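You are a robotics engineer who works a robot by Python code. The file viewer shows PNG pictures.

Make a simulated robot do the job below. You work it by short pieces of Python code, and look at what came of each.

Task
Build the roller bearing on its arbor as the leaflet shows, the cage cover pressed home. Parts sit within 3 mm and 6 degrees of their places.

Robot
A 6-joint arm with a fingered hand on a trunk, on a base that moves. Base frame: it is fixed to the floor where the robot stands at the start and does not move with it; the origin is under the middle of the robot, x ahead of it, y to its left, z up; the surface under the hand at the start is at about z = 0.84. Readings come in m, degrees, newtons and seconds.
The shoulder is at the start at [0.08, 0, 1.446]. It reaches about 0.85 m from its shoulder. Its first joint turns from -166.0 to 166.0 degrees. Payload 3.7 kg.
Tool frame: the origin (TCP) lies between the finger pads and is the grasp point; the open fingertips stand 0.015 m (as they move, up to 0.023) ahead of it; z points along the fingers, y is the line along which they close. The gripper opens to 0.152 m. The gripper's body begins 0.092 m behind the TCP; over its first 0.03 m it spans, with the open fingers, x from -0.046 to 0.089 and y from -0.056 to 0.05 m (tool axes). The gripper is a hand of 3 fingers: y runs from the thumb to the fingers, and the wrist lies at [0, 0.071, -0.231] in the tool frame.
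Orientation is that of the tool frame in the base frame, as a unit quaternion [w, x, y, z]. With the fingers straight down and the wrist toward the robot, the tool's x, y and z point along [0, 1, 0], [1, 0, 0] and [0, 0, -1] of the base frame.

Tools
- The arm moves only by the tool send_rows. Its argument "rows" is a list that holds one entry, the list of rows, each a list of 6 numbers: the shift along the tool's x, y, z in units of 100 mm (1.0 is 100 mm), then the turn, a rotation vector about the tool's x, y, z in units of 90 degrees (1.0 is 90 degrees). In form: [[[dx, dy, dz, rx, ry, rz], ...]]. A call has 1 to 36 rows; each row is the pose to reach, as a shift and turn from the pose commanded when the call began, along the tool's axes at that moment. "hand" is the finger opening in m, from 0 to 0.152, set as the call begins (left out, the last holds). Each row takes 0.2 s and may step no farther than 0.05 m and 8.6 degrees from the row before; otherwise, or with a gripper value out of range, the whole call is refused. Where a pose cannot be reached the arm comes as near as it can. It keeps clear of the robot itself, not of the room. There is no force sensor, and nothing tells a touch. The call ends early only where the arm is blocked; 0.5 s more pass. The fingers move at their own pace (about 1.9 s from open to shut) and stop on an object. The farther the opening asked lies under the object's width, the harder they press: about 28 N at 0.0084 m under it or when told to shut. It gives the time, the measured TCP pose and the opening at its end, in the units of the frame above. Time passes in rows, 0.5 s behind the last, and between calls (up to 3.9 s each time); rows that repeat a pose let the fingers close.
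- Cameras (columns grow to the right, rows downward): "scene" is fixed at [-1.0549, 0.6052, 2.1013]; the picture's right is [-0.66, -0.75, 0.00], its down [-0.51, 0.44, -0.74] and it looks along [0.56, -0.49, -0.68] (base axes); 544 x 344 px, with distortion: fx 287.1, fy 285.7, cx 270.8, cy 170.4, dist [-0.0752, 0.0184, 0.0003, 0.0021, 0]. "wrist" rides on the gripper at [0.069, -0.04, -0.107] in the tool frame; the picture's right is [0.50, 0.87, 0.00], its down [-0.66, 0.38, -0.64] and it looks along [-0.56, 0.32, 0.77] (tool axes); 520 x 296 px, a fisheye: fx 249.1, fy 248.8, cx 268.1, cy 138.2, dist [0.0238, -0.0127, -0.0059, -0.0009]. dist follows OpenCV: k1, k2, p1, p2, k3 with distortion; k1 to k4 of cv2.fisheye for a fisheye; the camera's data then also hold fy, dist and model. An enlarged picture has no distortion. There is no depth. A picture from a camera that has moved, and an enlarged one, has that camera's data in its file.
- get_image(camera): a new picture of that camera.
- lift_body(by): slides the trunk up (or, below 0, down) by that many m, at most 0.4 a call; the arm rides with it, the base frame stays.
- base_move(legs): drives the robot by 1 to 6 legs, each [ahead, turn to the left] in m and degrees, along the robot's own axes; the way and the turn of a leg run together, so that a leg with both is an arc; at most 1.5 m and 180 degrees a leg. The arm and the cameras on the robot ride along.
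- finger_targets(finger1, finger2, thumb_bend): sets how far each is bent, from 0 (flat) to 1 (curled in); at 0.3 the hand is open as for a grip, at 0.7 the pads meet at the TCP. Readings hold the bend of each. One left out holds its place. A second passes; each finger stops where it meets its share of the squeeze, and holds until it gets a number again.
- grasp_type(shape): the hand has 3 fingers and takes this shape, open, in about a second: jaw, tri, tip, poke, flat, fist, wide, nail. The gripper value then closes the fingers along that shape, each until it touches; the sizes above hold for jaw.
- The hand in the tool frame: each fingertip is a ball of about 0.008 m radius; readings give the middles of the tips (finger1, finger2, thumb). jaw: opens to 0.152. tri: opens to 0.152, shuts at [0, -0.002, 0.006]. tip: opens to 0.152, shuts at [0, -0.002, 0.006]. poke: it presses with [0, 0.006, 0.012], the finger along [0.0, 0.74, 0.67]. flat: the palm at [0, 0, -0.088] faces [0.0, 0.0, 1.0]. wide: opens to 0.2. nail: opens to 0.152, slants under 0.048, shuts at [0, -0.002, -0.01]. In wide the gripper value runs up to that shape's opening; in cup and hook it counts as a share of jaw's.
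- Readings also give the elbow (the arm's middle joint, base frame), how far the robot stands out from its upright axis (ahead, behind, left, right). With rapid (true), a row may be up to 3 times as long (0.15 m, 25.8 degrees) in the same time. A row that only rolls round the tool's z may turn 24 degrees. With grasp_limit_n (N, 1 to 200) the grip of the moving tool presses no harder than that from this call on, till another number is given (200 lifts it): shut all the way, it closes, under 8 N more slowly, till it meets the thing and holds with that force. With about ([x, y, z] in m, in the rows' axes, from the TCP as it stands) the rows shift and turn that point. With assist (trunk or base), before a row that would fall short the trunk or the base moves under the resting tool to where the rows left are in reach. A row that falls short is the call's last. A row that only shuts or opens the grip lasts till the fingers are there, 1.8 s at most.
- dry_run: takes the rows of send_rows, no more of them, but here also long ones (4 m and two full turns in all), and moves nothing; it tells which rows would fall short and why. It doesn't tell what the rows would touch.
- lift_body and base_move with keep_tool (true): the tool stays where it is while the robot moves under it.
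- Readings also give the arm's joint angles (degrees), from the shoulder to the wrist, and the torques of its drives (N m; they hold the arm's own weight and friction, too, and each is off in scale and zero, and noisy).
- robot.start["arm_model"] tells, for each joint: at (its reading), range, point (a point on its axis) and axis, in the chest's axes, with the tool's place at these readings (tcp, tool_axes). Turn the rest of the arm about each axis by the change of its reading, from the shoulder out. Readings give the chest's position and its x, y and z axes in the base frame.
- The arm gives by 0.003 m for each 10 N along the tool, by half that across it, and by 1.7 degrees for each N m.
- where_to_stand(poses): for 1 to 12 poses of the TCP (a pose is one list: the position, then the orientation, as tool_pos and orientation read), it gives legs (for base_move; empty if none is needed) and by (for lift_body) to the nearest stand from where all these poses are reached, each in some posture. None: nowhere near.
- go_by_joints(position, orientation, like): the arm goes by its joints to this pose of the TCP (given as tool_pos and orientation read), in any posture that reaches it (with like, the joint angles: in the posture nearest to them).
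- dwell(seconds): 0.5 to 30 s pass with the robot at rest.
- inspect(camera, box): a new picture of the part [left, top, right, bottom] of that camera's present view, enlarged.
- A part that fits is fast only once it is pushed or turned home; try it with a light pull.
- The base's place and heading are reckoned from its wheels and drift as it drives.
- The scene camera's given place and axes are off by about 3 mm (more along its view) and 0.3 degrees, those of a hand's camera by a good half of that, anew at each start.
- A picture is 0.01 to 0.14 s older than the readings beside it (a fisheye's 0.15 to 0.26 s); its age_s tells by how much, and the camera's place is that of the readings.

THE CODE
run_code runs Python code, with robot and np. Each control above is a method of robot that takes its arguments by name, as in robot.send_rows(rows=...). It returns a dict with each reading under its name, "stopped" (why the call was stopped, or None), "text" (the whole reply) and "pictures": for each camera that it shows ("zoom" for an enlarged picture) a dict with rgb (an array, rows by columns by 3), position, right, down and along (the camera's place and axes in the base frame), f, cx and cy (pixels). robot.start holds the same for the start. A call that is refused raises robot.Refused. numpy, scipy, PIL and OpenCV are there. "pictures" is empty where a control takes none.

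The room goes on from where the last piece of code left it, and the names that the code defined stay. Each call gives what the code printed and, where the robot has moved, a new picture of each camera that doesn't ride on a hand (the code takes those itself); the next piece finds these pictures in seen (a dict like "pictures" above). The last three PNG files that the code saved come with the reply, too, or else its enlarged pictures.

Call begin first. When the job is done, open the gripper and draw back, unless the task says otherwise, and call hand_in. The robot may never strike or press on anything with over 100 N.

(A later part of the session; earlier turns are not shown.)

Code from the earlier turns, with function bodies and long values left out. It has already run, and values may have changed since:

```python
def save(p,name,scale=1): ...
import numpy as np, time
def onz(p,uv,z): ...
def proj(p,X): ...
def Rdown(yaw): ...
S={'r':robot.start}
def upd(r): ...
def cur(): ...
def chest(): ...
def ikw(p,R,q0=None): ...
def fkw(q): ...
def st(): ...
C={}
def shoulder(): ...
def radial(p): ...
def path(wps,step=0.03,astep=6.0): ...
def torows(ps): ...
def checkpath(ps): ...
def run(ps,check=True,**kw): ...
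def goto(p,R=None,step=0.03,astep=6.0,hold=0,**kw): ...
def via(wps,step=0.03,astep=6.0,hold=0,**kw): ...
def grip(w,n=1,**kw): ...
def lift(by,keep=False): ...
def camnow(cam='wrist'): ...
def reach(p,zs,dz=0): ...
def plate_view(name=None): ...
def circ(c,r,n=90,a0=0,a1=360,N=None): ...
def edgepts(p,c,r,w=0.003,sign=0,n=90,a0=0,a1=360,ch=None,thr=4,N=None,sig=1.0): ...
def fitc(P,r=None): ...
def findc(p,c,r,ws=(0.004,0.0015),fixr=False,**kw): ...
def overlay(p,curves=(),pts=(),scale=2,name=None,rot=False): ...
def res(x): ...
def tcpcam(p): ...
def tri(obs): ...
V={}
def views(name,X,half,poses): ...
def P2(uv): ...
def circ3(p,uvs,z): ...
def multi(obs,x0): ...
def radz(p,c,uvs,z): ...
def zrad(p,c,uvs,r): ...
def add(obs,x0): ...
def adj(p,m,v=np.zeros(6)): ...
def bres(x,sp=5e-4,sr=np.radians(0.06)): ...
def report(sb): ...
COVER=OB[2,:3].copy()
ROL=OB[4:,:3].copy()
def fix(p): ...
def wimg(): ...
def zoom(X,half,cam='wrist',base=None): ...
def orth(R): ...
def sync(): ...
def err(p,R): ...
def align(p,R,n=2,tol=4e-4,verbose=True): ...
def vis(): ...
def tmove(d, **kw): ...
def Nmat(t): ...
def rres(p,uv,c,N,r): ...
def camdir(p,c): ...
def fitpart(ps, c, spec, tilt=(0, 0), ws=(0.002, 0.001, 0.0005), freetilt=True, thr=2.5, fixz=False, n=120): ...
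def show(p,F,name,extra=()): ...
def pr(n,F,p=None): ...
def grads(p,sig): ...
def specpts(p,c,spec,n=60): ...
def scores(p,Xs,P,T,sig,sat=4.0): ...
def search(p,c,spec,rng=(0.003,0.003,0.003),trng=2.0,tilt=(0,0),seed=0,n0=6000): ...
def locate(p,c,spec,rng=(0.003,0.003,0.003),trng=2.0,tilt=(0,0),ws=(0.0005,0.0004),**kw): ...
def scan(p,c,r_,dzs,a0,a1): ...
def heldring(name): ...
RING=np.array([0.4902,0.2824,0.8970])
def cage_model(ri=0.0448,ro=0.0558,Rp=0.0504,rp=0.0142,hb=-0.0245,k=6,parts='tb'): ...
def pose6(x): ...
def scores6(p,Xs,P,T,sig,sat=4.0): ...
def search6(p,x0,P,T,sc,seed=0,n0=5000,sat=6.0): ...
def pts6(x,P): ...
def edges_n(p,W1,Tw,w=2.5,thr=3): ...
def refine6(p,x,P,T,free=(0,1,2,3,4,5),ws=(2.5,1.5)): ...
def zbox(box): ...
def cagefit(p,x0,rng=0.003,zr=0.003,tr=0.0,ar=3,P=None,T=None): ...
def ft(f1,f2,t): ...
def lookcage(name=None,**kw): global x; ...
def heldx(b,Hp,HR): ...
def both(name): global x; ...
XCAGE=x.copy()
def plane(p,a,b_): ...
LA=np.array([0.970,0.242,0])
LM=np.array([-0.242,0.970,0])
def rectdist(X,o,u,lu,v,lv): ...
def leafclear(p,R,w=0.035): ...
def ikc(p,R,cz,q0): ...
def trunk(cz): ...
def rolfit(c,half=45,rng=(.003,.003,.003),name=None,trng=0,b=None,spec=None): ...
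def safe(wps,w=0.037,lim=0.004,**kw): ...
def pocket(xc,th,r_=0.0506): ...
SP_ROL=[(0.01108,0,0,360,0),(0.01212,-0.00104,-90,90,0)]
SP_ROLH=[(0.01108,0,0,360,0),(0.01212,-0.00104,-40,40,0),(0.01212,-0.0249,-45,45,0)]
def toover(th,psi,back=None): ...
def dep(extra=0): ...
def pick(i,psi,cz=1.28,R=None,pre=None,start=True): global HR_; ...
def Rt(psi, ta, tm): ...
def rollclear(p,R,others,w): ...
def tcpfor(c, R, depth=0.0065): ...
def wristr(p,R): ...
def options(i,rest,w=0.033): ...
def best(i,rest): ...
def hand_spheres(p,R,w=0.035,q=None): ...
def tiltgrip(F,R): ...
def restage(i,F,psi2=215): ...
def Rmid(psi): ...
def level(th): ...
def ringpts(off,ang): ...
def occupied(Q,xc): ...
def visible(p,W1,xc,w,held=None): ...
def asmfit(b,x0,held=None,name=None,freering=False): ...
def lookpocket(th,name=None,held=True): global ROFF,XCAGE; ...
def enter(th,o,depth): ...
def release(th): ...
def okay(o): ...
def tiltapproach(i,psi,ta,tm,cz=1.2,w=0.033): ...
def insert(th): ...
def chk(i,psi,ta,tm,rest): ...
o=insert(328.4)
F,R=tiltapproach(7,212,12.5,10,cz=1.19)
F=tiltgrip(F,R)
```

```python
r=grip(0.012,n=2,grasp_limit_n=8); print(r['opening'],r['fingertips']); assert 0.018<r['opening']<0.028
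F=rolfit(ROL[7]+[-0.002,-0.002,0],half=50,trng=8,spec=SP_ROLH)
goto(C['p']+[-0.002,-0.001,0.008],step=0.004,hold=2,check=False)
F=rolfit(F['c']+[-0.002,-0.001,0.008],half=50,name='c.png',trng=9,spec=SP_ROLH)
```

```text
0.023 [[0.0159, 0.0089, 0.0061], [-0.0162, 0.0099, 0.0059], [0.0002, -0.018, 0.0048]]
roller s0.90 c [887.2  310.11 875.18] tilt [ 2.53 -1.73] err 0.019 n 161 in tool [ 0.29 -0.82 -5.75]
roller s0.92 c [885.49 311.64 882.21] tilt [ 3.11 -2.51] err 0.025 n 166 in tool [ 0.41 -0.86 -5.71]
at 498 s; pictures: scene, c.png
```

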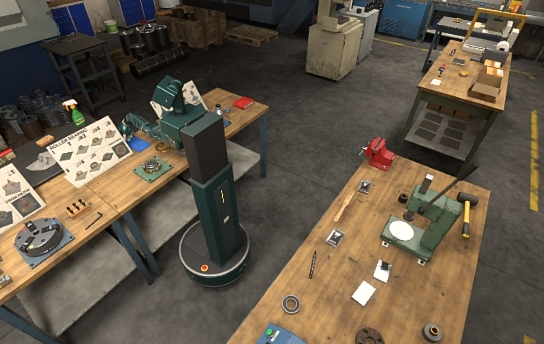

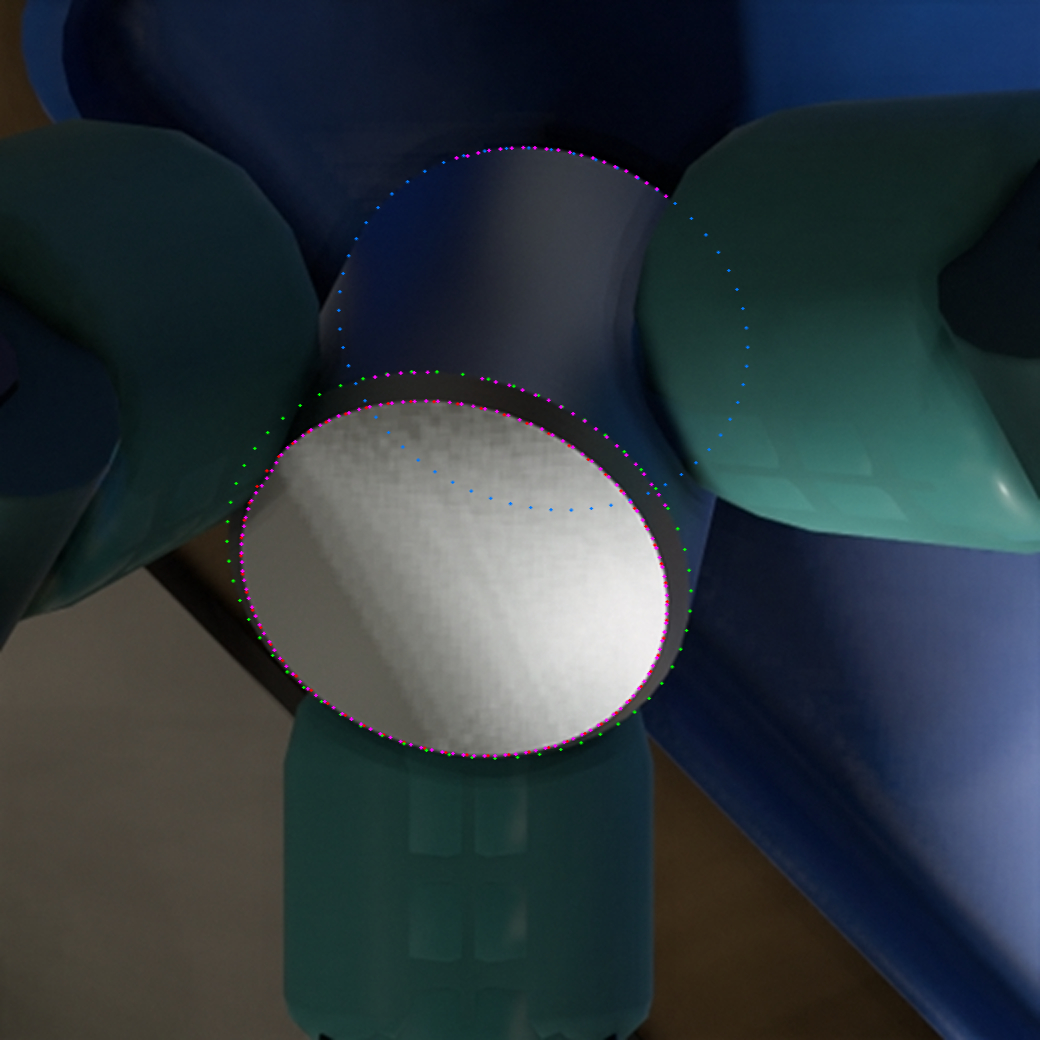

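```python
safe([(C['p']-LM*0.025-LA*0.005+[0,0,0.003],None)],w=0.022,step=0.008)
F=restage(7,F)
toover(103.4,283); level(103.4); o=insert(103.4)
if okay(o): release(103.4)
```

```text
roller s0.93 c [788.68 225.58 878.19] tilt [ 3.67 -2.41] err 0.020 n 169 in tool [ 0.6  -0.87 -5.82]
roller s0.98 c [789.12 226.61 873.38] tilt [0. 0.] err 0.022 n 183 in tool [-0.03 -4.03 28.09]
roller s0.98 c [790.26 227.29 872.99] tilt [-0.  0.] err 0.025 n 183 in tool [ 1.95  1.82 13.32]
roller s0.98 c [790.82 226.76 873.54] tilt [-0.  0.] err 0.028 n 183 in tool [-0.73 -0.1   0.42]
0.0242 [[0.0156, 0.0086, 0.0058], [-0.0153, 0.0084, 0.0049], [0.0, -0.0184, 0.0049]]
roller s0.87 c [791.27 227.97 881.93] tilt [-0.84  0.58] err 0.023 n 150 in tool [-0.04 -0.42  0.51]
roller s0.75 c [477.16 330.91 926.13] tilt [-1.77 -0.59] err 0.021 n 140 in tool [ 0.12 -0.19  0.65]
asm [489.62 283.83 890.02] ang 13.65 s 0.81 err 0.25 ok 0.77 n 231 ring off [0.8  0.69 6.6 ]
   roller bottom - pocket mouth [-0.19 -3.16 10.22]
roller s0.76 c [476.57 329.71 925.91] tilt [-0.04 -0.04] err 0.020 n 137 in tool [ 0.12 -0.18  0.66]
asm [489.34 283.13 890.02] ang 13.65 s 0.81 err 0.23 ok 0.75 n 223 ring off [0.8  0.69 6.6 ]
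   roller bottom - pocket mouth [-0.74 -2.88  9.99]
roller s0.75 c [478.22 333.12 924.71] tilt [-0.31 -0.04] err 0.020 n 138 in tool [ 0.09 -0.21  0.65]
asm [490.33 283.34 890.67] ang 13.67 s 0.83 err 0.24 ok 0.80 n 200 ring off [0.8  0.69 6.6 ]
   roller bottom - pocket mouth [-0.06  0.21  8.14]
roller s0.77 c [477.53 331.81 919.73] tilt [-0.31 -0.02] err 0.023 n 143 in tool [ 0.08 -0.2   0.67]
asm [489.49 281.91 890.88] ang 13.77 s 0.84 err 0.23 ok 0.78 n 183 ring off [0.8  0.69 6.6 ]
   roller bottom - pocket mouth [0.16 0.36 2.95]
roller s0.76 c [477.49 332.92 913.81] tilt [0.03 0.31] err 0.025 n 138 in tool [ 0.07 -0.18  0.4 ]
asm [489.53 283.48 890.64] ang 13.85 s 0.87 err 0.23 ok 0.81 n 167 ring off [0.8  0.69 6.6 ]
   roller bottom - pocket mouth [ 0.    0.07 -2.73]
roller s0.72 c [478.86 332.87 906.73] tilt [-0.47  0.27] err 0.021 n 130 in tool [-0.04 -0.21  0.57]
asm [490.96 283.56 890.51] ang 13.73 s 0.85 err 0.18 ok 0.81 n 146 ring off [0.8  0.69 6.6 ]
   roller bottom - pocket mouth [-0.15 -0.31 -9.67]
in: 9.7 mm
asm [489.04 283.31 891.56] ang 13.61 s 0.85 err 0.29 ok 0.78 n 347 ring off [0.56 0.86 6.6 ]
roller s0.93 c [476.31 332.7  889.48] tilt [-0.  0.] err 0.015 n 179 in tool [-0.52  2.22 62.84]
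SEATED roller top - pocket mouth [-0.7  -0.27 -2.08]
at 535 s; pictures: scene, c.png, a.png, b.png
```

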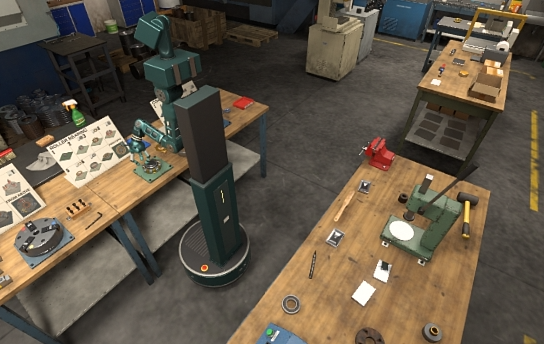

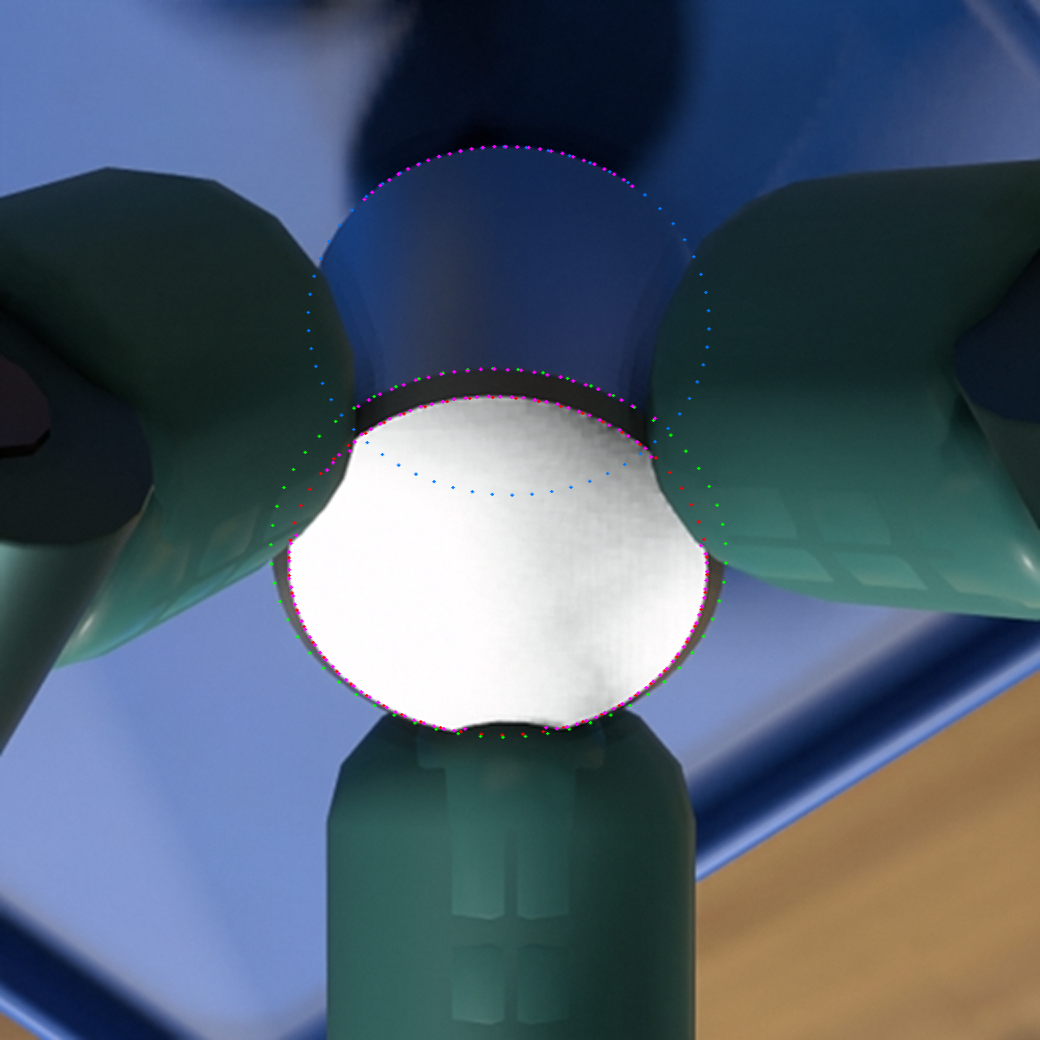

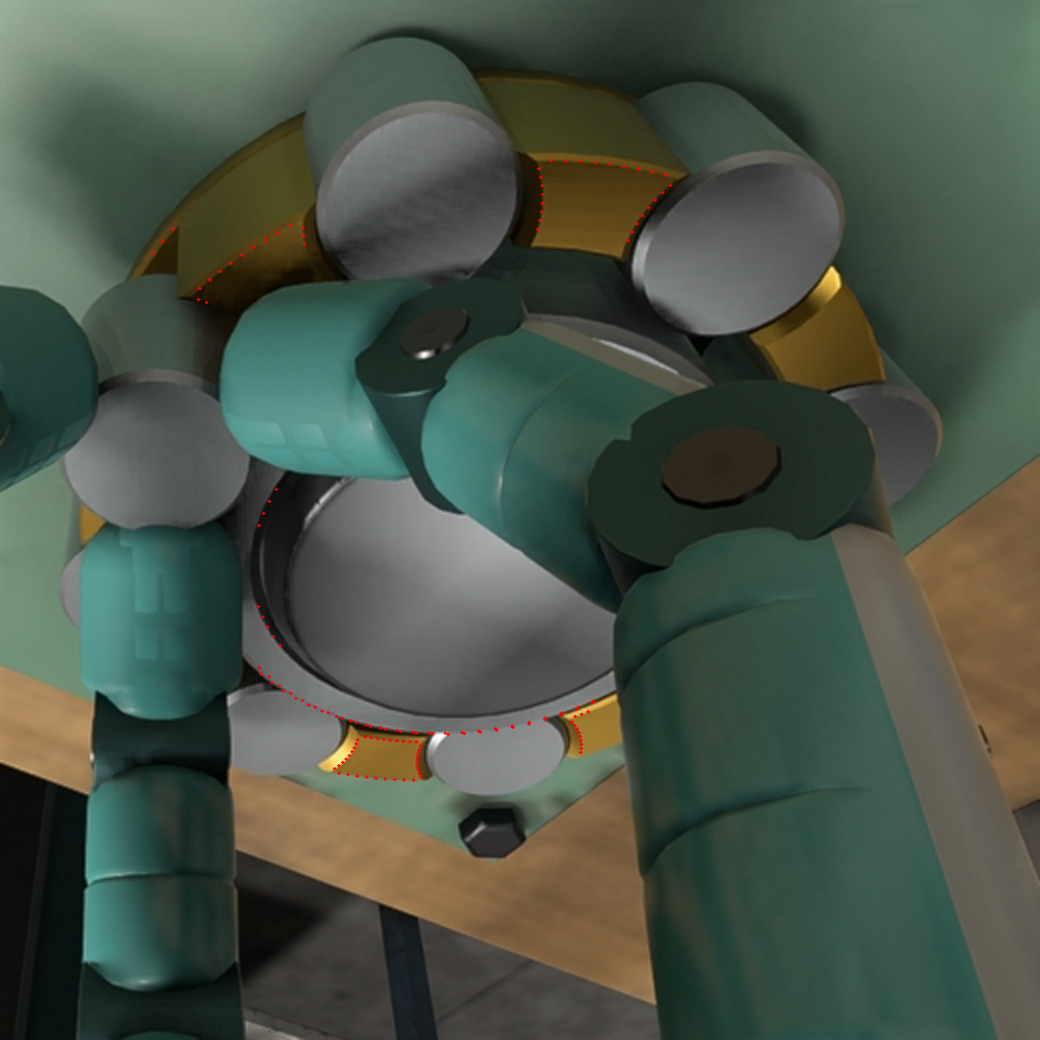

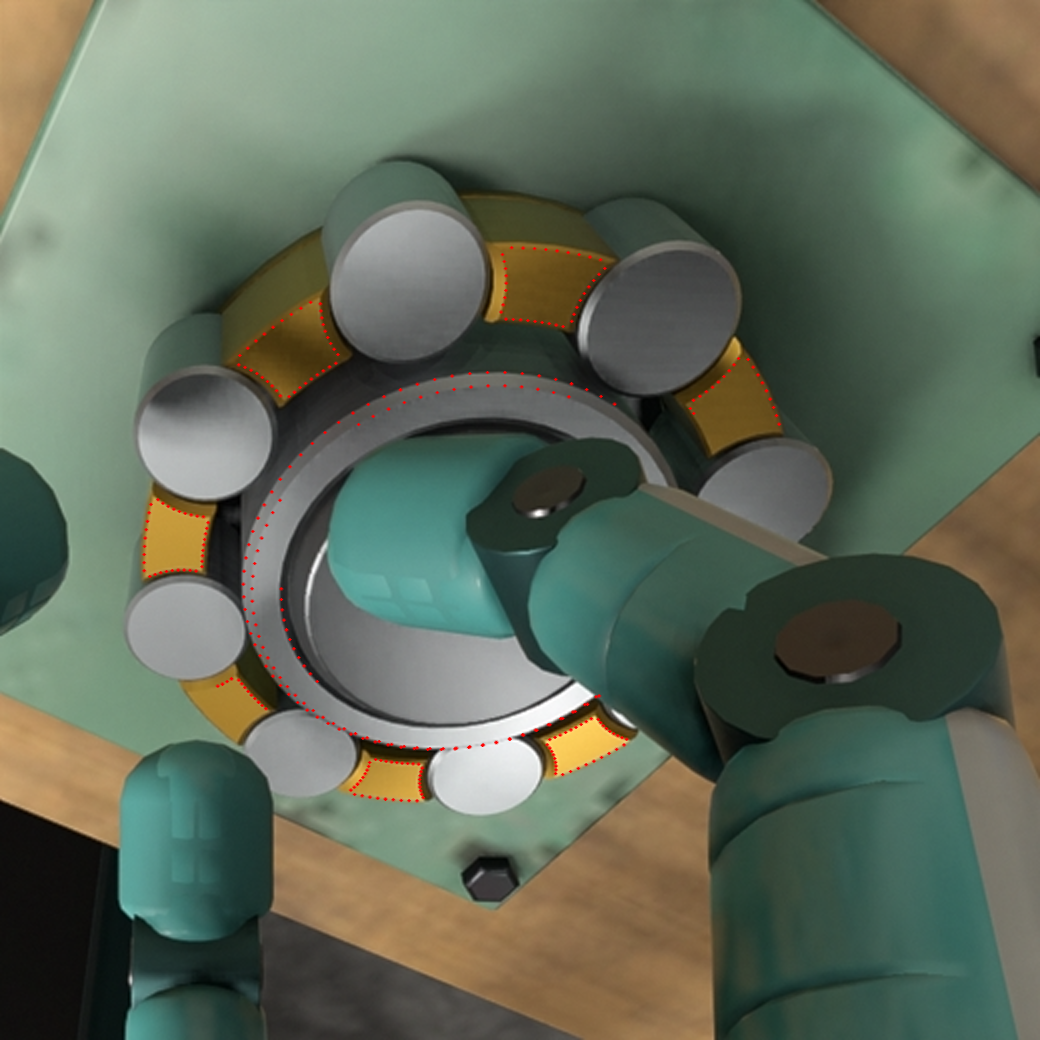

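```python
goto(np.r_[RING[:2]+[0.012,0.0],0.96],Rdown(235),hand=0.152,hold=5)
b=wimg(); xc,off,s=asmfit(b,XCAGE,None,'a.png',freering=True); XCAGE=xc
rc=xc[:3]+off
for k in range(8):
    th=13.6+45*k; pk=pocket(xc,th,0.0505); z=zoom(pk,36,base=b)
    F=locate(z,pk-[0,0,0.0008],SP_ROL[:1],rng=(.0015,.0015,.003),trng=0,ws=(0.0004,0.0003))
    uv=proj(z,F['c']); c0=onz(z,uv,pk[2]-0.0008)[0]
    print('%.0f'%th,'score %.2f dz %.2f'%(F['score'],(F['c'][2]-pk[2])*1e3),'off pocket',((c0-pk)[:2]*1e3).round(2),'radius from ring %.2f'%(np.linalg.norm((c0-rc)[:2])*1e3))
zs=zoom(RING,42,cam='scene'); save(zs,'b.png',2)
```

```text
asm [489.95 281.91 890.47] ang 13.80 s 0.95 err 0.27 ok 0.92 n 526 ring off [0.63 0.58 6.6 ]
14 score 1.00 dz -1.39 off pocket [0.29 0.22] radius from ring 50.08
59 score 1.00 dz -1.34 off pocket [0.41 0.99] radius from ring 50.74
104 score 1.00 dz -1.62 off pocket [-0.53  1.  ] radius from ring 51.19
149 score 0.88 dz -1.49 off pocket [-0.22 -0.32] radius from ring 50.78
194 score 0.98 dz -1.49 off pocket [-0.86 -0.38] radius from ring 52.18
239 score 0.98 dz -1.28 off pocket [-0.48 -0.36] radius from ring 51.88
284 score 0.75 dz 1.88 off pocket [-0.23 -0.63] radius from ring 51.47
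329 score 0.72 dz 3.38 off pocket [ 0.31 -0.67] radius from ring 50.88
at 538 s; pictures: scene, a.png, b.png
```

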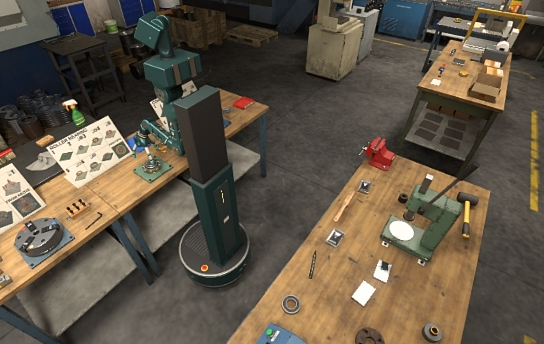

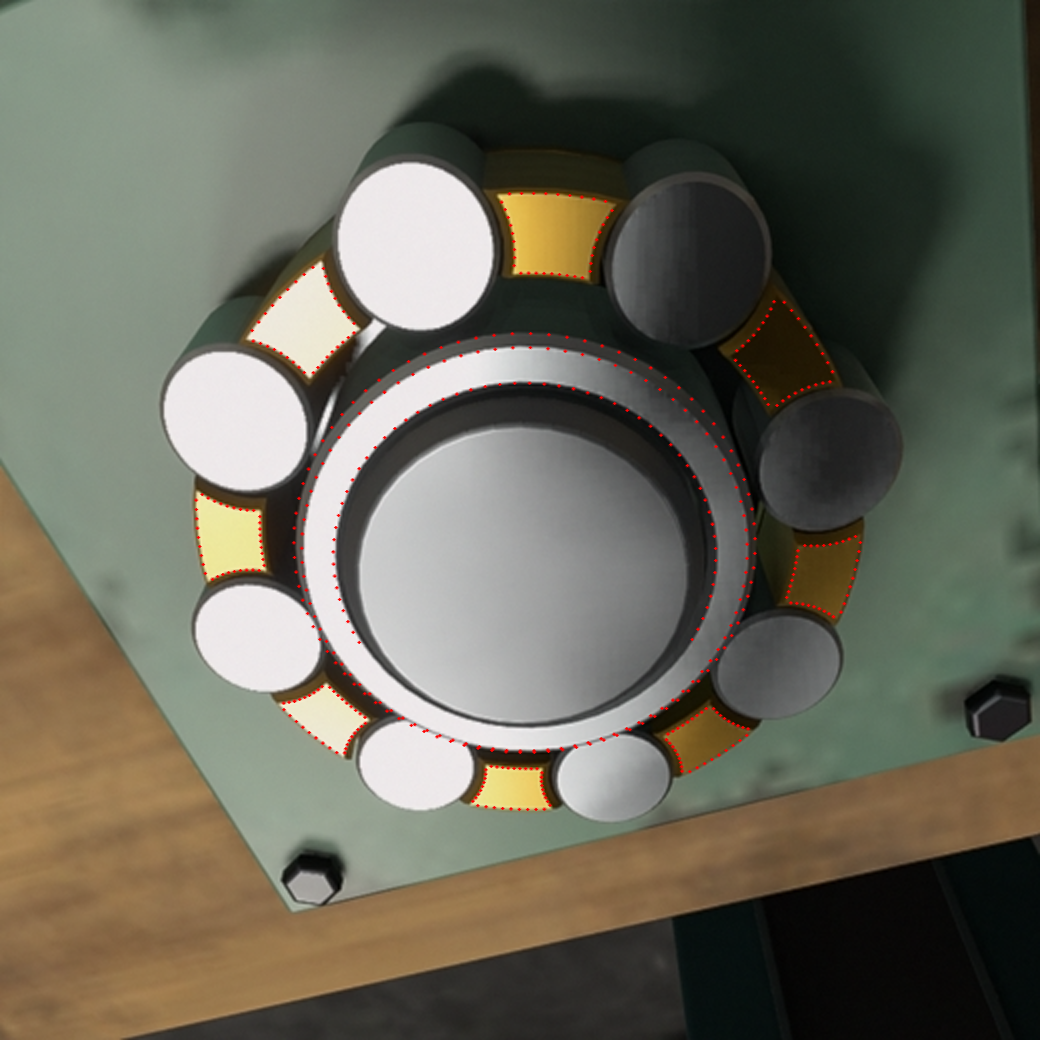

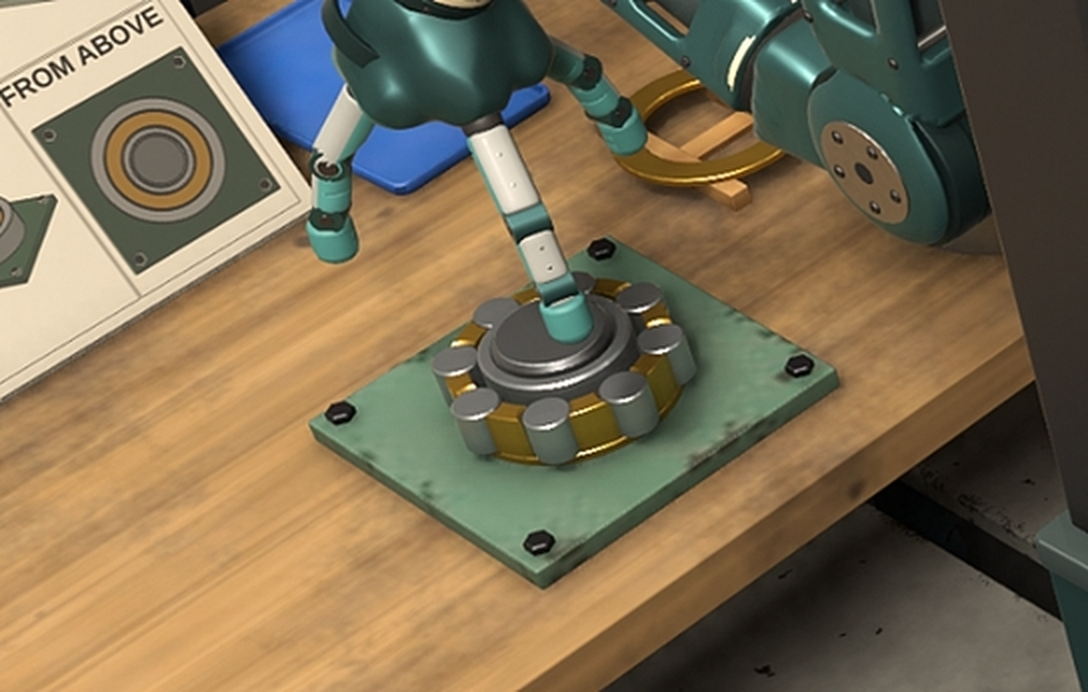

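```python
ROFF=off.copy()
via([(np.r_[C['p'][:2],0.97],None),(COVER+[-0.01,0,0.10],Rdown(246)),(COVER+[0,0,0.05],Rdown(246))],step=0.025,hold=3); st()
SP_COV=[(0.0555,0,0,360,0),(0.03975,0,0,360,0)]
b=wimg(); z=zoom(COVER,115,base=b)
F=locate(z,COVER,SP_COV,trng=1); pr('cover s%.2f'%F['score'],F,z); show(z,F,'a.png')
zn=zoom(F['c']+0.048*np.array([np.cos(np.radians(6)),np.sin(np.radians(6)),0]),35,base=b); save(zn,'b.png',2)
zf=zoom(F['c']-0.044*np.array([np.cos(np.radians(6)),np.sin(np.radians(6)),0]),25,base=b); save(zf,'c.png',2)
c0=fix(V['cover'][0]); Fc=locate(c0,COVER,SP_COV,trng=0)
BE=onz(c0,P2([(137,400),(154,462),(831,352),(831,420),(220,704),(229,751),(821,668),(820,718)]),0.855)-Fc['c']
print(np.c_[BE[:,:2]*1e3,np.hypot(BE[:,0],BE[:,1])*1e3,np.degrees(np.arctan2(BE[:,1],BE[:,0]))%360].round(1))
```

```text
t 541.3 p [0.6575 0.1248 0.9079] yaw -113.7 z-axis [ 0.0039 -0.0008 -1.    ] open 0.1502 q [27.2, 25.0, 0.0, 63.7, 39.6, -81.5, 97.9] stopped None
cover s0.92 c [659.73 125.89 861.79] tilt [-0.05 -0.04] err 0.030 n 225 in tool [ 1.18 -1.65 47.81]
[[ 66.  -20.   69.  343.1]
 [ 63.4  -9.4  64.1 351.5]
 [-49.6 -48.9  69.6 224.6]
 [-52.7 -37.7  64.8 215.6]
 [ 51.4  38.4  64.1  36.8]
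 [ 49.5  49.2  69.8  44.8]
 [-64.2   9.6  64.9 171.5]
 [-67.   20.6  70.1 162.9]]
at 541 s; pictures: scene, a.png, b.png, c.png
```

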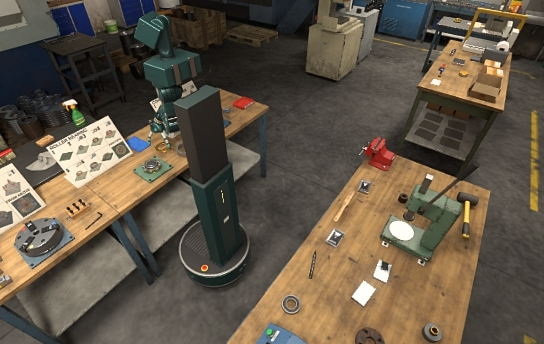

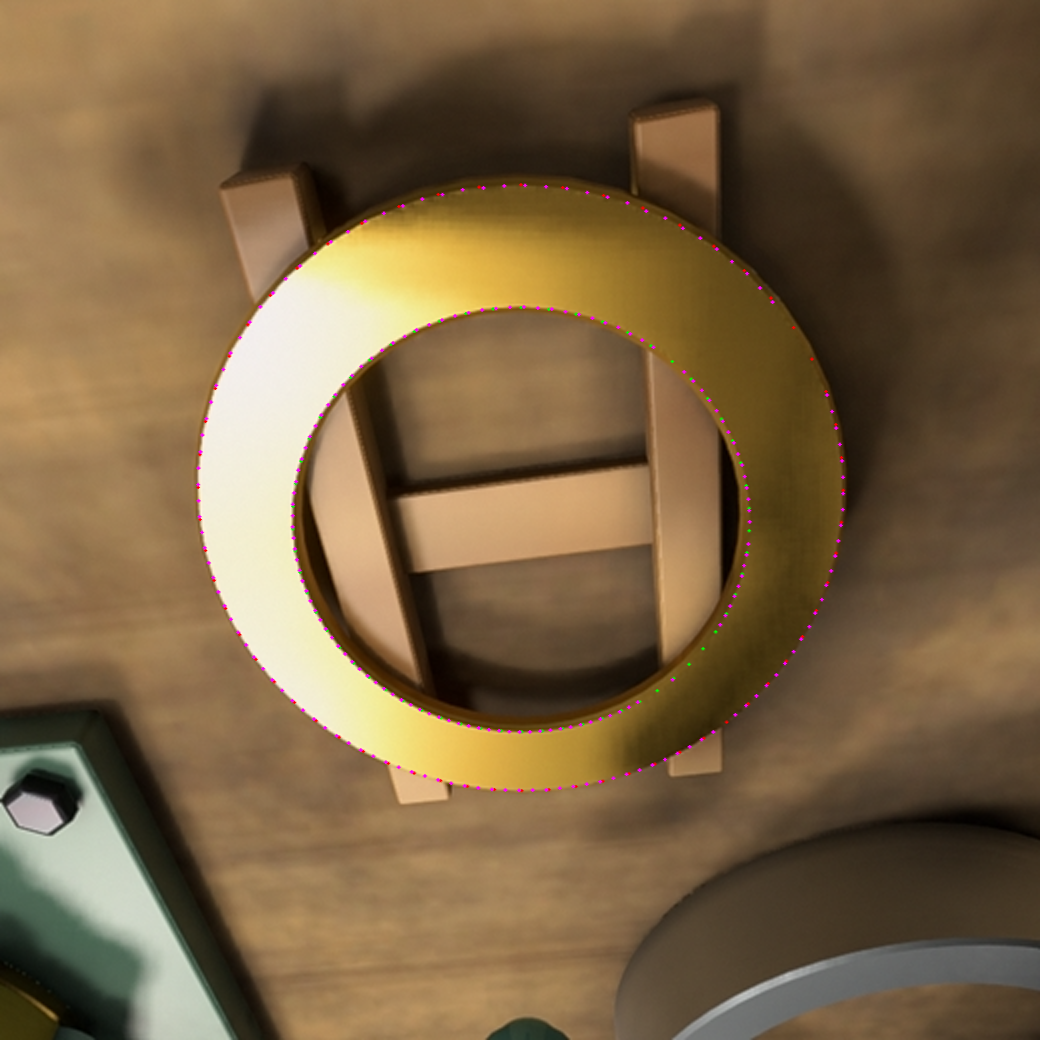

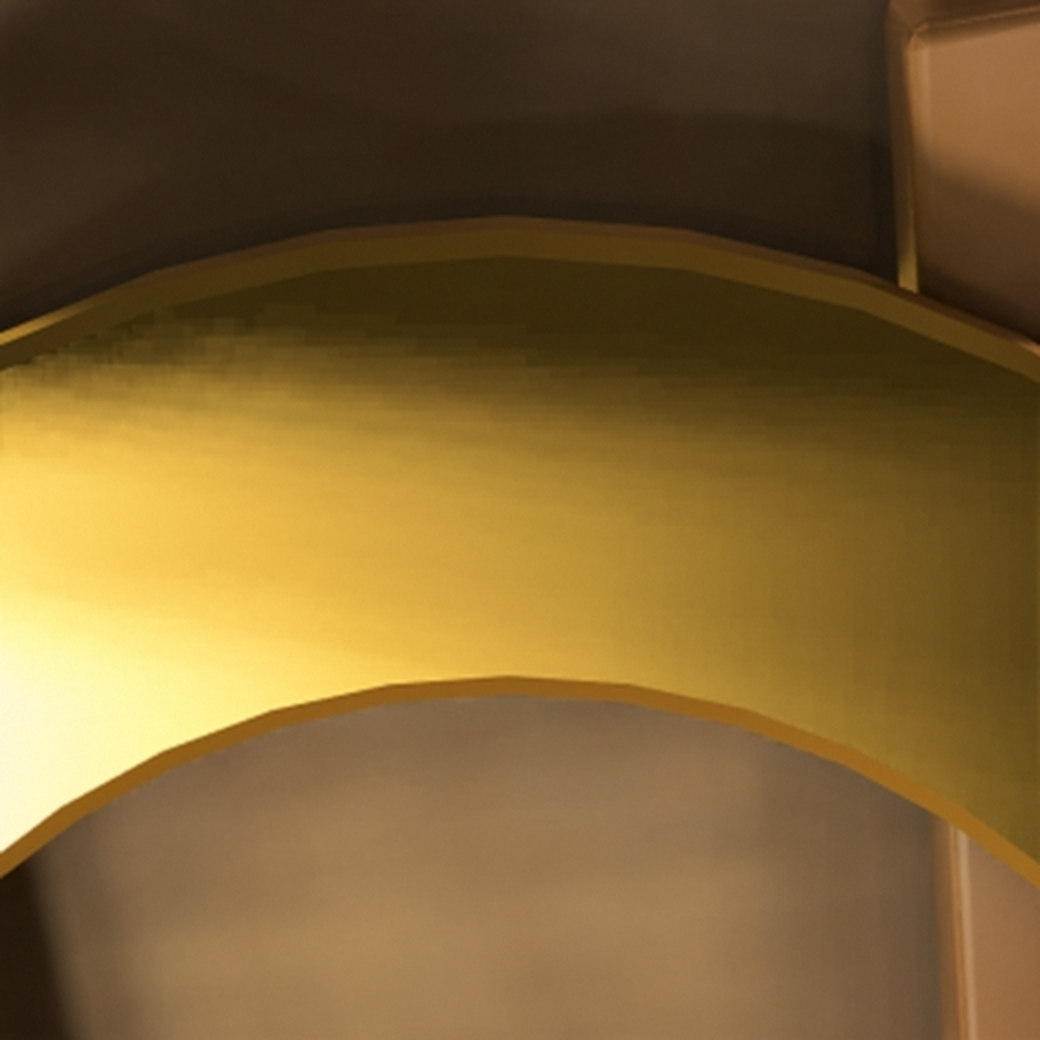

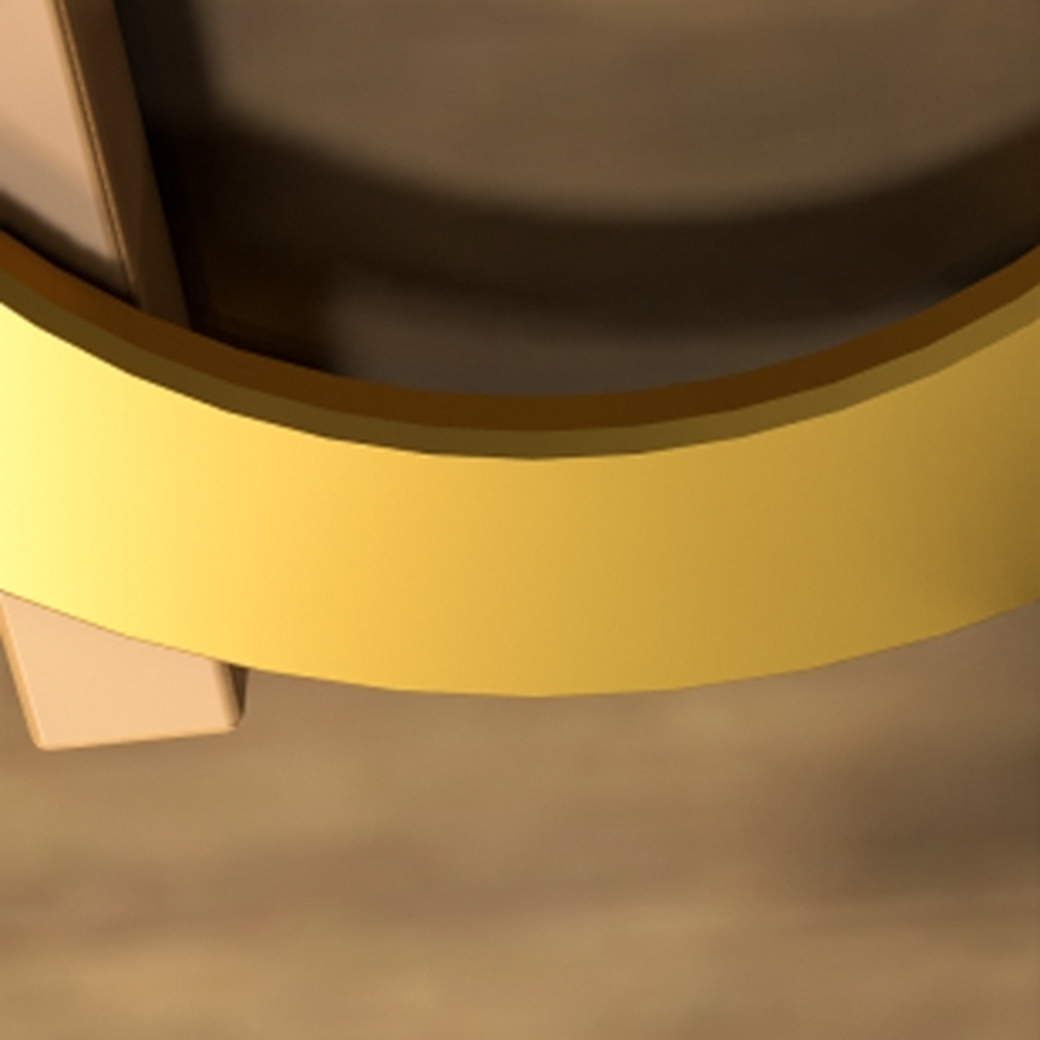

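```python
print(scan(zf,F['c'],0.03875,np.arange(-0.008,0,0.0001),160,200))
COV=F['c'].copy()
def covfit(c,name=None,trng=1.0,rng=(.003,.003,.003),half=125):
    b=wimg(); z=zoom(np.array(c),half,base=b)
    F=locate(z,c,SP_COV+[(0.03875,-0.001,100,260,0),(0.0565,-0.001,-70,70,0)],trng=trng,rng=rng); pr('cover s%.2f'%F['score'],F,z)
    if name: show(z,F,name)
    F['z']=z; F['t']=z['tR'].T@(F['c']-z['tp']); return F
goto(C['p'],Rdown(244))
ft(0.40,0.40,0.24); ft(0.40,0.40,0.24)
F=covfit(COV); tmove(F['t']-[0,-0.018,0.022],step=0.01,hold=3)
F=covfit(F['c']); tmove(F['t']-[0,-0.018,0.003],step=0.005,hold=3)
F=covfit(F['c'],'a.png'); save(wimg(),'b.png',2); print(S['r']['fingertips'])
```

```text
[(np.float64(-3.7), np.float64(0.54)), (np.float64(-0.8), np.float64(0.53)), (np.float64(-7.5), np.float64(0.07)), (np.float64(-7.8), np.float64(0.06))]
(0.4, 0.4, 0.24) [0.34, 0.36, 0.29] radii [76.7 73.9 92.2] z [5.8 6.4 3.1]
(0.4, 0.4, 0.24) [0.39, 0.4, 0.27] radii [66.9 66.  93. ] z [6.1 6.4 3.3]
cover s0.94 c [659.4  124.95 860.1 ] tilt [-0.26  0.09] err 0.037 n 326 in tool [ 1.36 -1.67 49.09]
cover s0.94 c [660.07 125.8  859.62] tilt [-0.24  0.1 ] err 0.039 n 318 in tool [ -0.33 -17.71  21.32]
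cover s0.93 c [659.35 126.6  861.44] tilt [-0.22  0.22] err 0.038 n 315 in tool [ -0.26 -17.01   4.33]
[[0.0566, 0.0327, 0.0053], [-0.0571, 0.033, 0.0064], [-0.0004, -0.0932, 0.0025]]
at 547 s; pictures: scene, a.png, b.png
```

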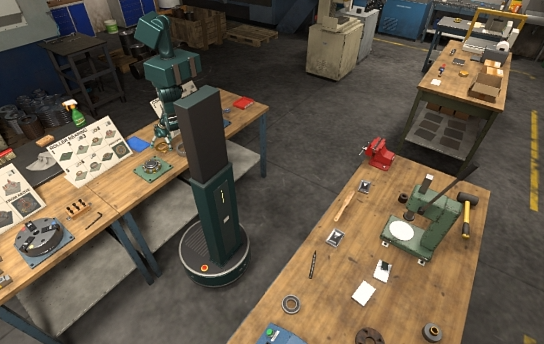

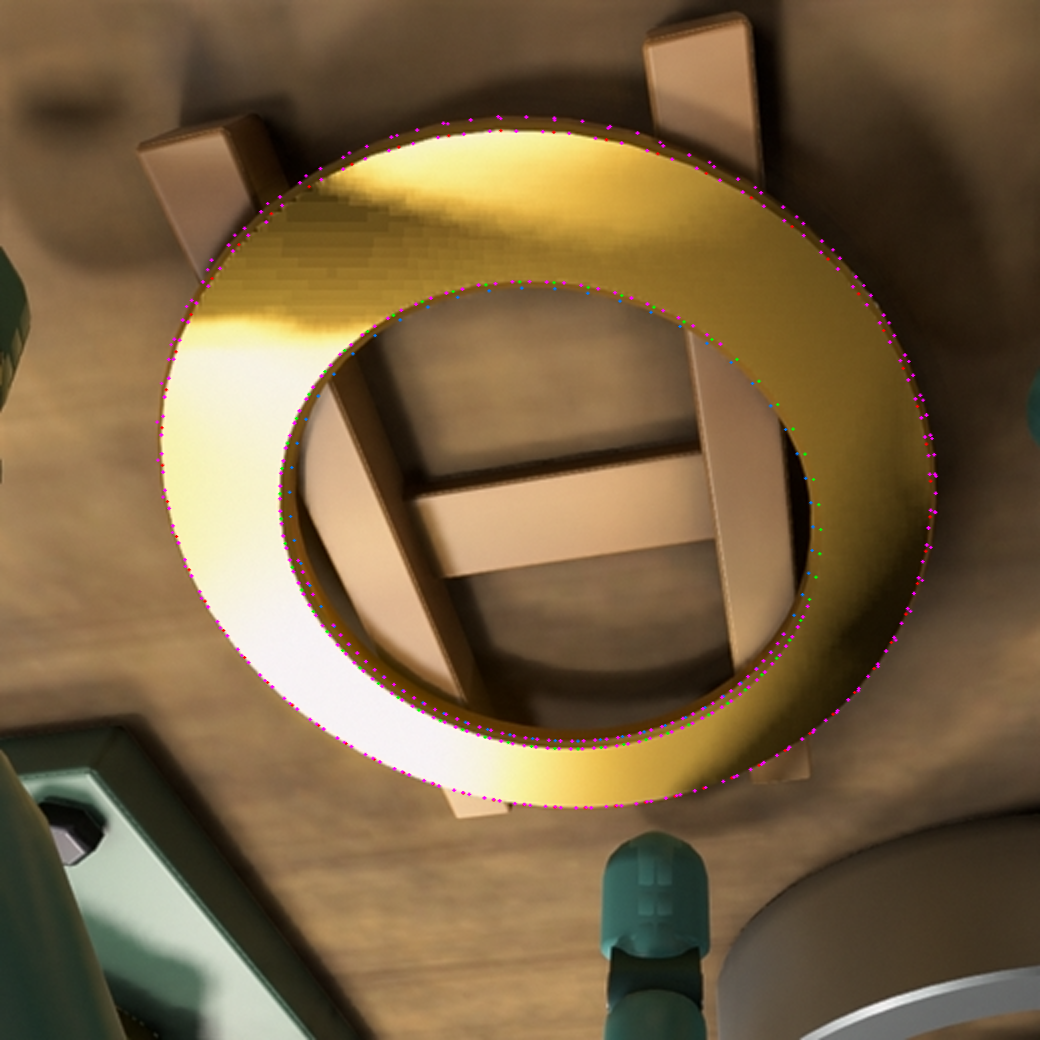

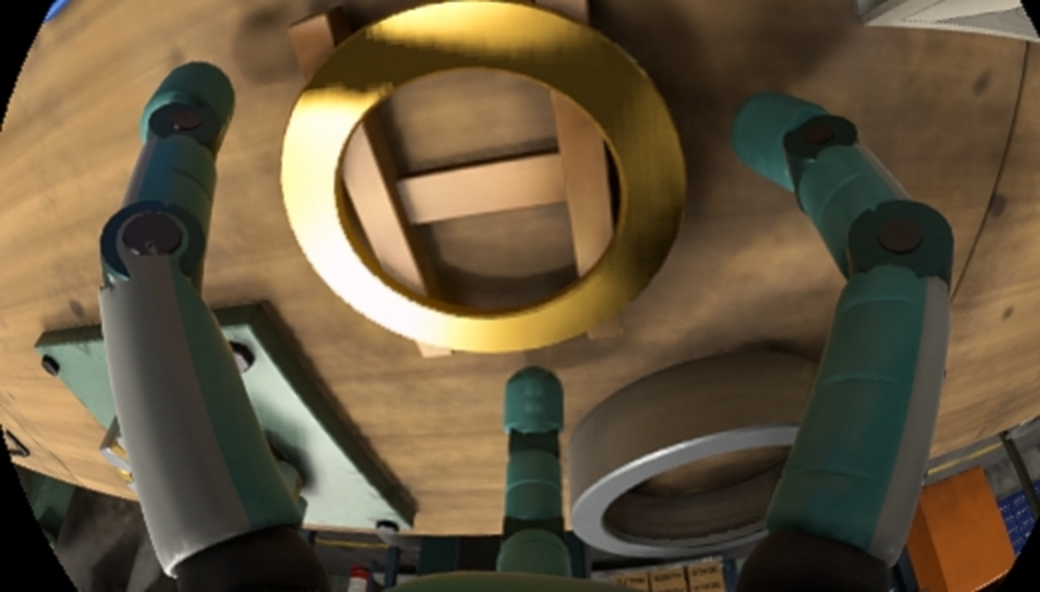

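```python
tmove([0,0.0003,0.0012],hold=2); F=covfit(F['c'])
ft(0.44,0.44,0.32); F=covfit(F['c'])
ft(0.465,0.465,0.35); F=covfit(F['c'],rng=(.005,.005,.003))
ft(0.50,0.50,0.385); F=covfit(F['c'],rng=(.004,.004,.003),trng=3)
goto(C['p']+[0,0,0.008],step=0.003,hold=3)
F=covfit(F['c']+[0,0,0.006],'a.png',trng=3,rng=(.003,.003,.005)); save(wimg(),'b.png',2); print(S['r']['fingertips'])
```

```text
cover s0.93 c [658.14 125.42 860.72] tilt [-0.23  0.17] err 0.034 n 315 in tool [  0.01 -17.27   3.13]
(0.44, 0.44, 0.32) [0.44, 0.44, 0.33] radii [57.6 57.8 82.2] z [5.8 6.1 5.6]
cover s0.93 c [659.4  126.41 862.32] tilt [-0.2   0.37] err 0.036 n 318 in tool [  0.09 -18.26   3.18]
(0.465, 0.465, 0.35) [0.46, 0.46, 0.34] radii [54.3 54.  80.2] z [6.  5.9 6.8]
cover s0.90 c [658.16 124.44 861.85] tilt [-0.1   0.35] err 0.043 n 306 in tool [  0.05 -15.82   3.64]
(0.5, 0.5, 0.385) [0.48, 0.47, 0.38] radii [50.5 51.7 78.6] z [6.1 6.4 5.1]
cover s0.91 c [659.23 126.2  862.34] tilt [-0.13  0.32] err 0.037 n 312 in tool [ -0.08 -17.66   3.44]
cover s0.87 c [660.88 125.08 861.25] tilt [-0.1   0.13] err 0.041 n 293 in tool [  0.32 -18.71  10.51]
[[0.0408, 0.0237, 0.0058], [-0.0412, 0.0231, 0.0052], [0.0003, -0.0718, 0.0053]]
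at 553 s; pictures: scene, a.png, b.png
```

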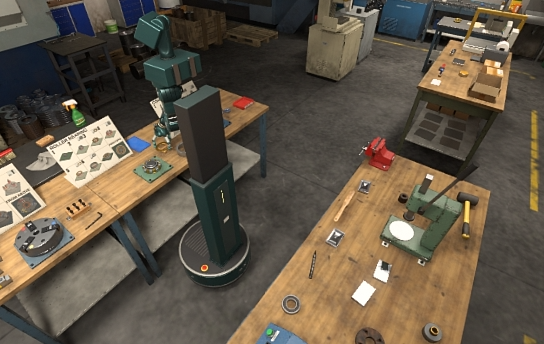

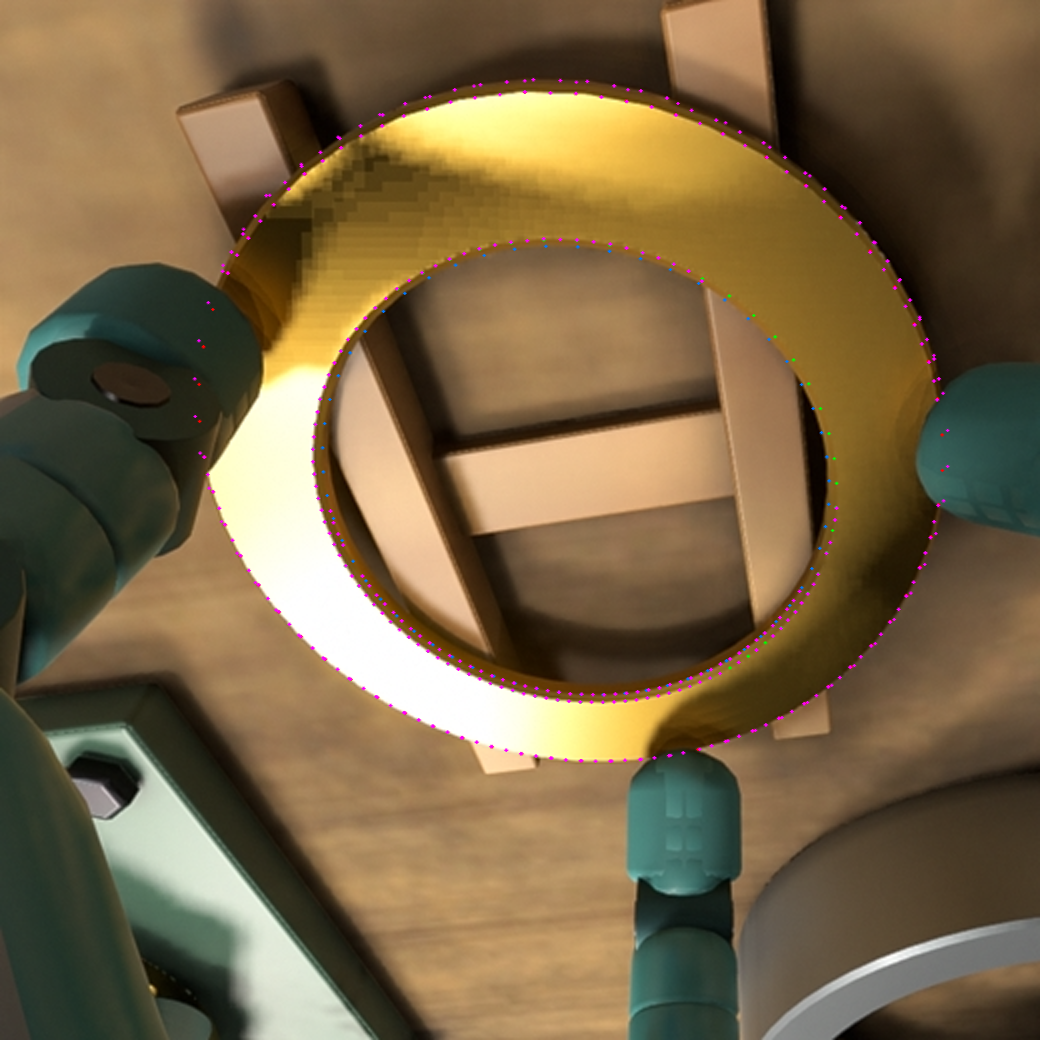

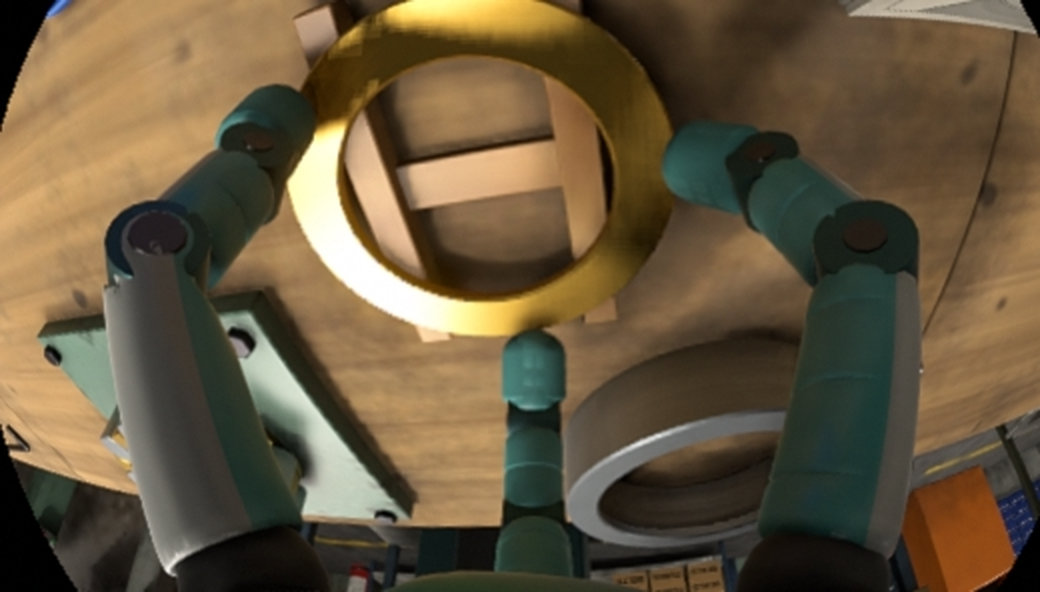

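```python
def tq(): return np.array(S['r']['joint torques'])
goto(C['p']+[0,0,0.002],step=0.003,hold=2); F=covfit(F['c']); print(S['r']['fingertips'],tq())
goto(C['p']+[0,0,0.007],step=0.003,hold=2); F=covfit(F['c']); print(S['r']['fingertips'],tq())
ft(0.55,0.55,0.41); ft(0.55,0.55,0.41)
z0=C['p'][2]
for k in range(7):
    goto(C['p']-[0,0,0.0015],hold=2); F=covfit(F['c'],trng=0); print('   cmd %.1f'%((C['p'][2]-z0)*1e3),np.array(S['r']['fingertips'])[:,2]*1e3,tq())
```

```text
cover s0.87 c [660.53 125.86 860.7 ] tilt [-0.07  0.26] err 0.041 n 290 in tool [  0.05 -17.76  12.6 ]
[[0.0408, 0.0237, 0.0058], [-0.0398, 0.0228, 0.0065], [0.0003, -0.0718, 0.0053]] [-0.96 11.82 -1.74  4.32  0.82 -0.45 -0.09]
cover s0.91 c [659.91 125.84 860.34] tilt [-0.03  0.31] err 0.040 n 303 in tool [ -0.94 -17.69  19.83]
[[0.0408, 0.0237, 0.0058], [-0.0398, 0.0228, 0.0065], [0.0003, -0.0718, 0.0053]] [-0.81 11.54 -1.8   4.22  0.82 -0.4  -0.1 ]
(0.55, 0.55, 0.41) [0.55, 0.55, 0.42] radii [38.  37.5 63.9] z [5.7 6.1 6.2]
(0.55, 0.55, 0.41) [0.55, 0.55, 0.42] radii [37.3 35.3 63.9] z [6.1 5.7 6.2]
cover s0.88 c [661.5  125.71 861.19] tilt [-0.  0.] err 0.048 n 295 in tool [ -0.37 -17.76  18.16]
   cmd -1.5 [6.1 5.7 6.2] [-0.83 11.8  -1.74  4.78  0.82 -0.45 -0.07]
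cover s0.87 c [659.74 125.07 861.55] tilt [-0.  0.] err 0.044 n 293 in tool [ -1.   -16.85  16.19]
   cmd -3.0 [6.1 5.7 6.2] [-0.79 11.45 -1.77  4.82  0.81 -0.48 -0.07]
cover s0.86 c [658.54 126.08 860.79] tilt [-0.  0.] err 0.056 n 291 in tool [ -0.92 -17.7   16.14]
   cmd -4.5 [6.1 5.7 6.2] [-1.22 11.33 -1.82  4.35  0.84 -0.32 -0.11]
cover s0.85 c [659.79 125.69 861.06] tilt [0. 0.] err 0.044 n 285 in tool [ -0.71 -17.73  13.72]
   cmd -6.0 [6.1 5.7 6.2] [-0.87 11.56 -1.81  4.83  0.83 -0.53 -0.06]
cover s0.88 c [660.81 123.81 860.36] tilt [-0.  0.] err 0.048 n 296 in tool [ -0.2  -17.51  12.48]
   cmd -7.5 [6.1 5.7 6.2] [-0.75 11.73 -1.78  4.48  0.81 -0.48 -0.07]
cover s0.84 c [660.17 125.69 860.84] tilt [-0.  0.] err 0.046 n 278 in tool [ -0.05 -17.72  11.67]
   cmd -9.0 [6.1 5.7 6.2] [-0.85 11.55 -1.7   3.6   0.64 -0.31 -0.11]
cover s0.84 c [661.94 124.78 861.47] tilt [-0.  0.] err 0.045 n 280 in tool [ -0.39 -17.7   11.57]
   cmd -10.5 [6.6 6.2 6.2] [-1.35  9.57 -1.77  3.32  0.75 -0.64 -0.01]
at 562 s; pictures: scene, 957_zoom.png, 960_zoom.png, 963_zoom.png
```

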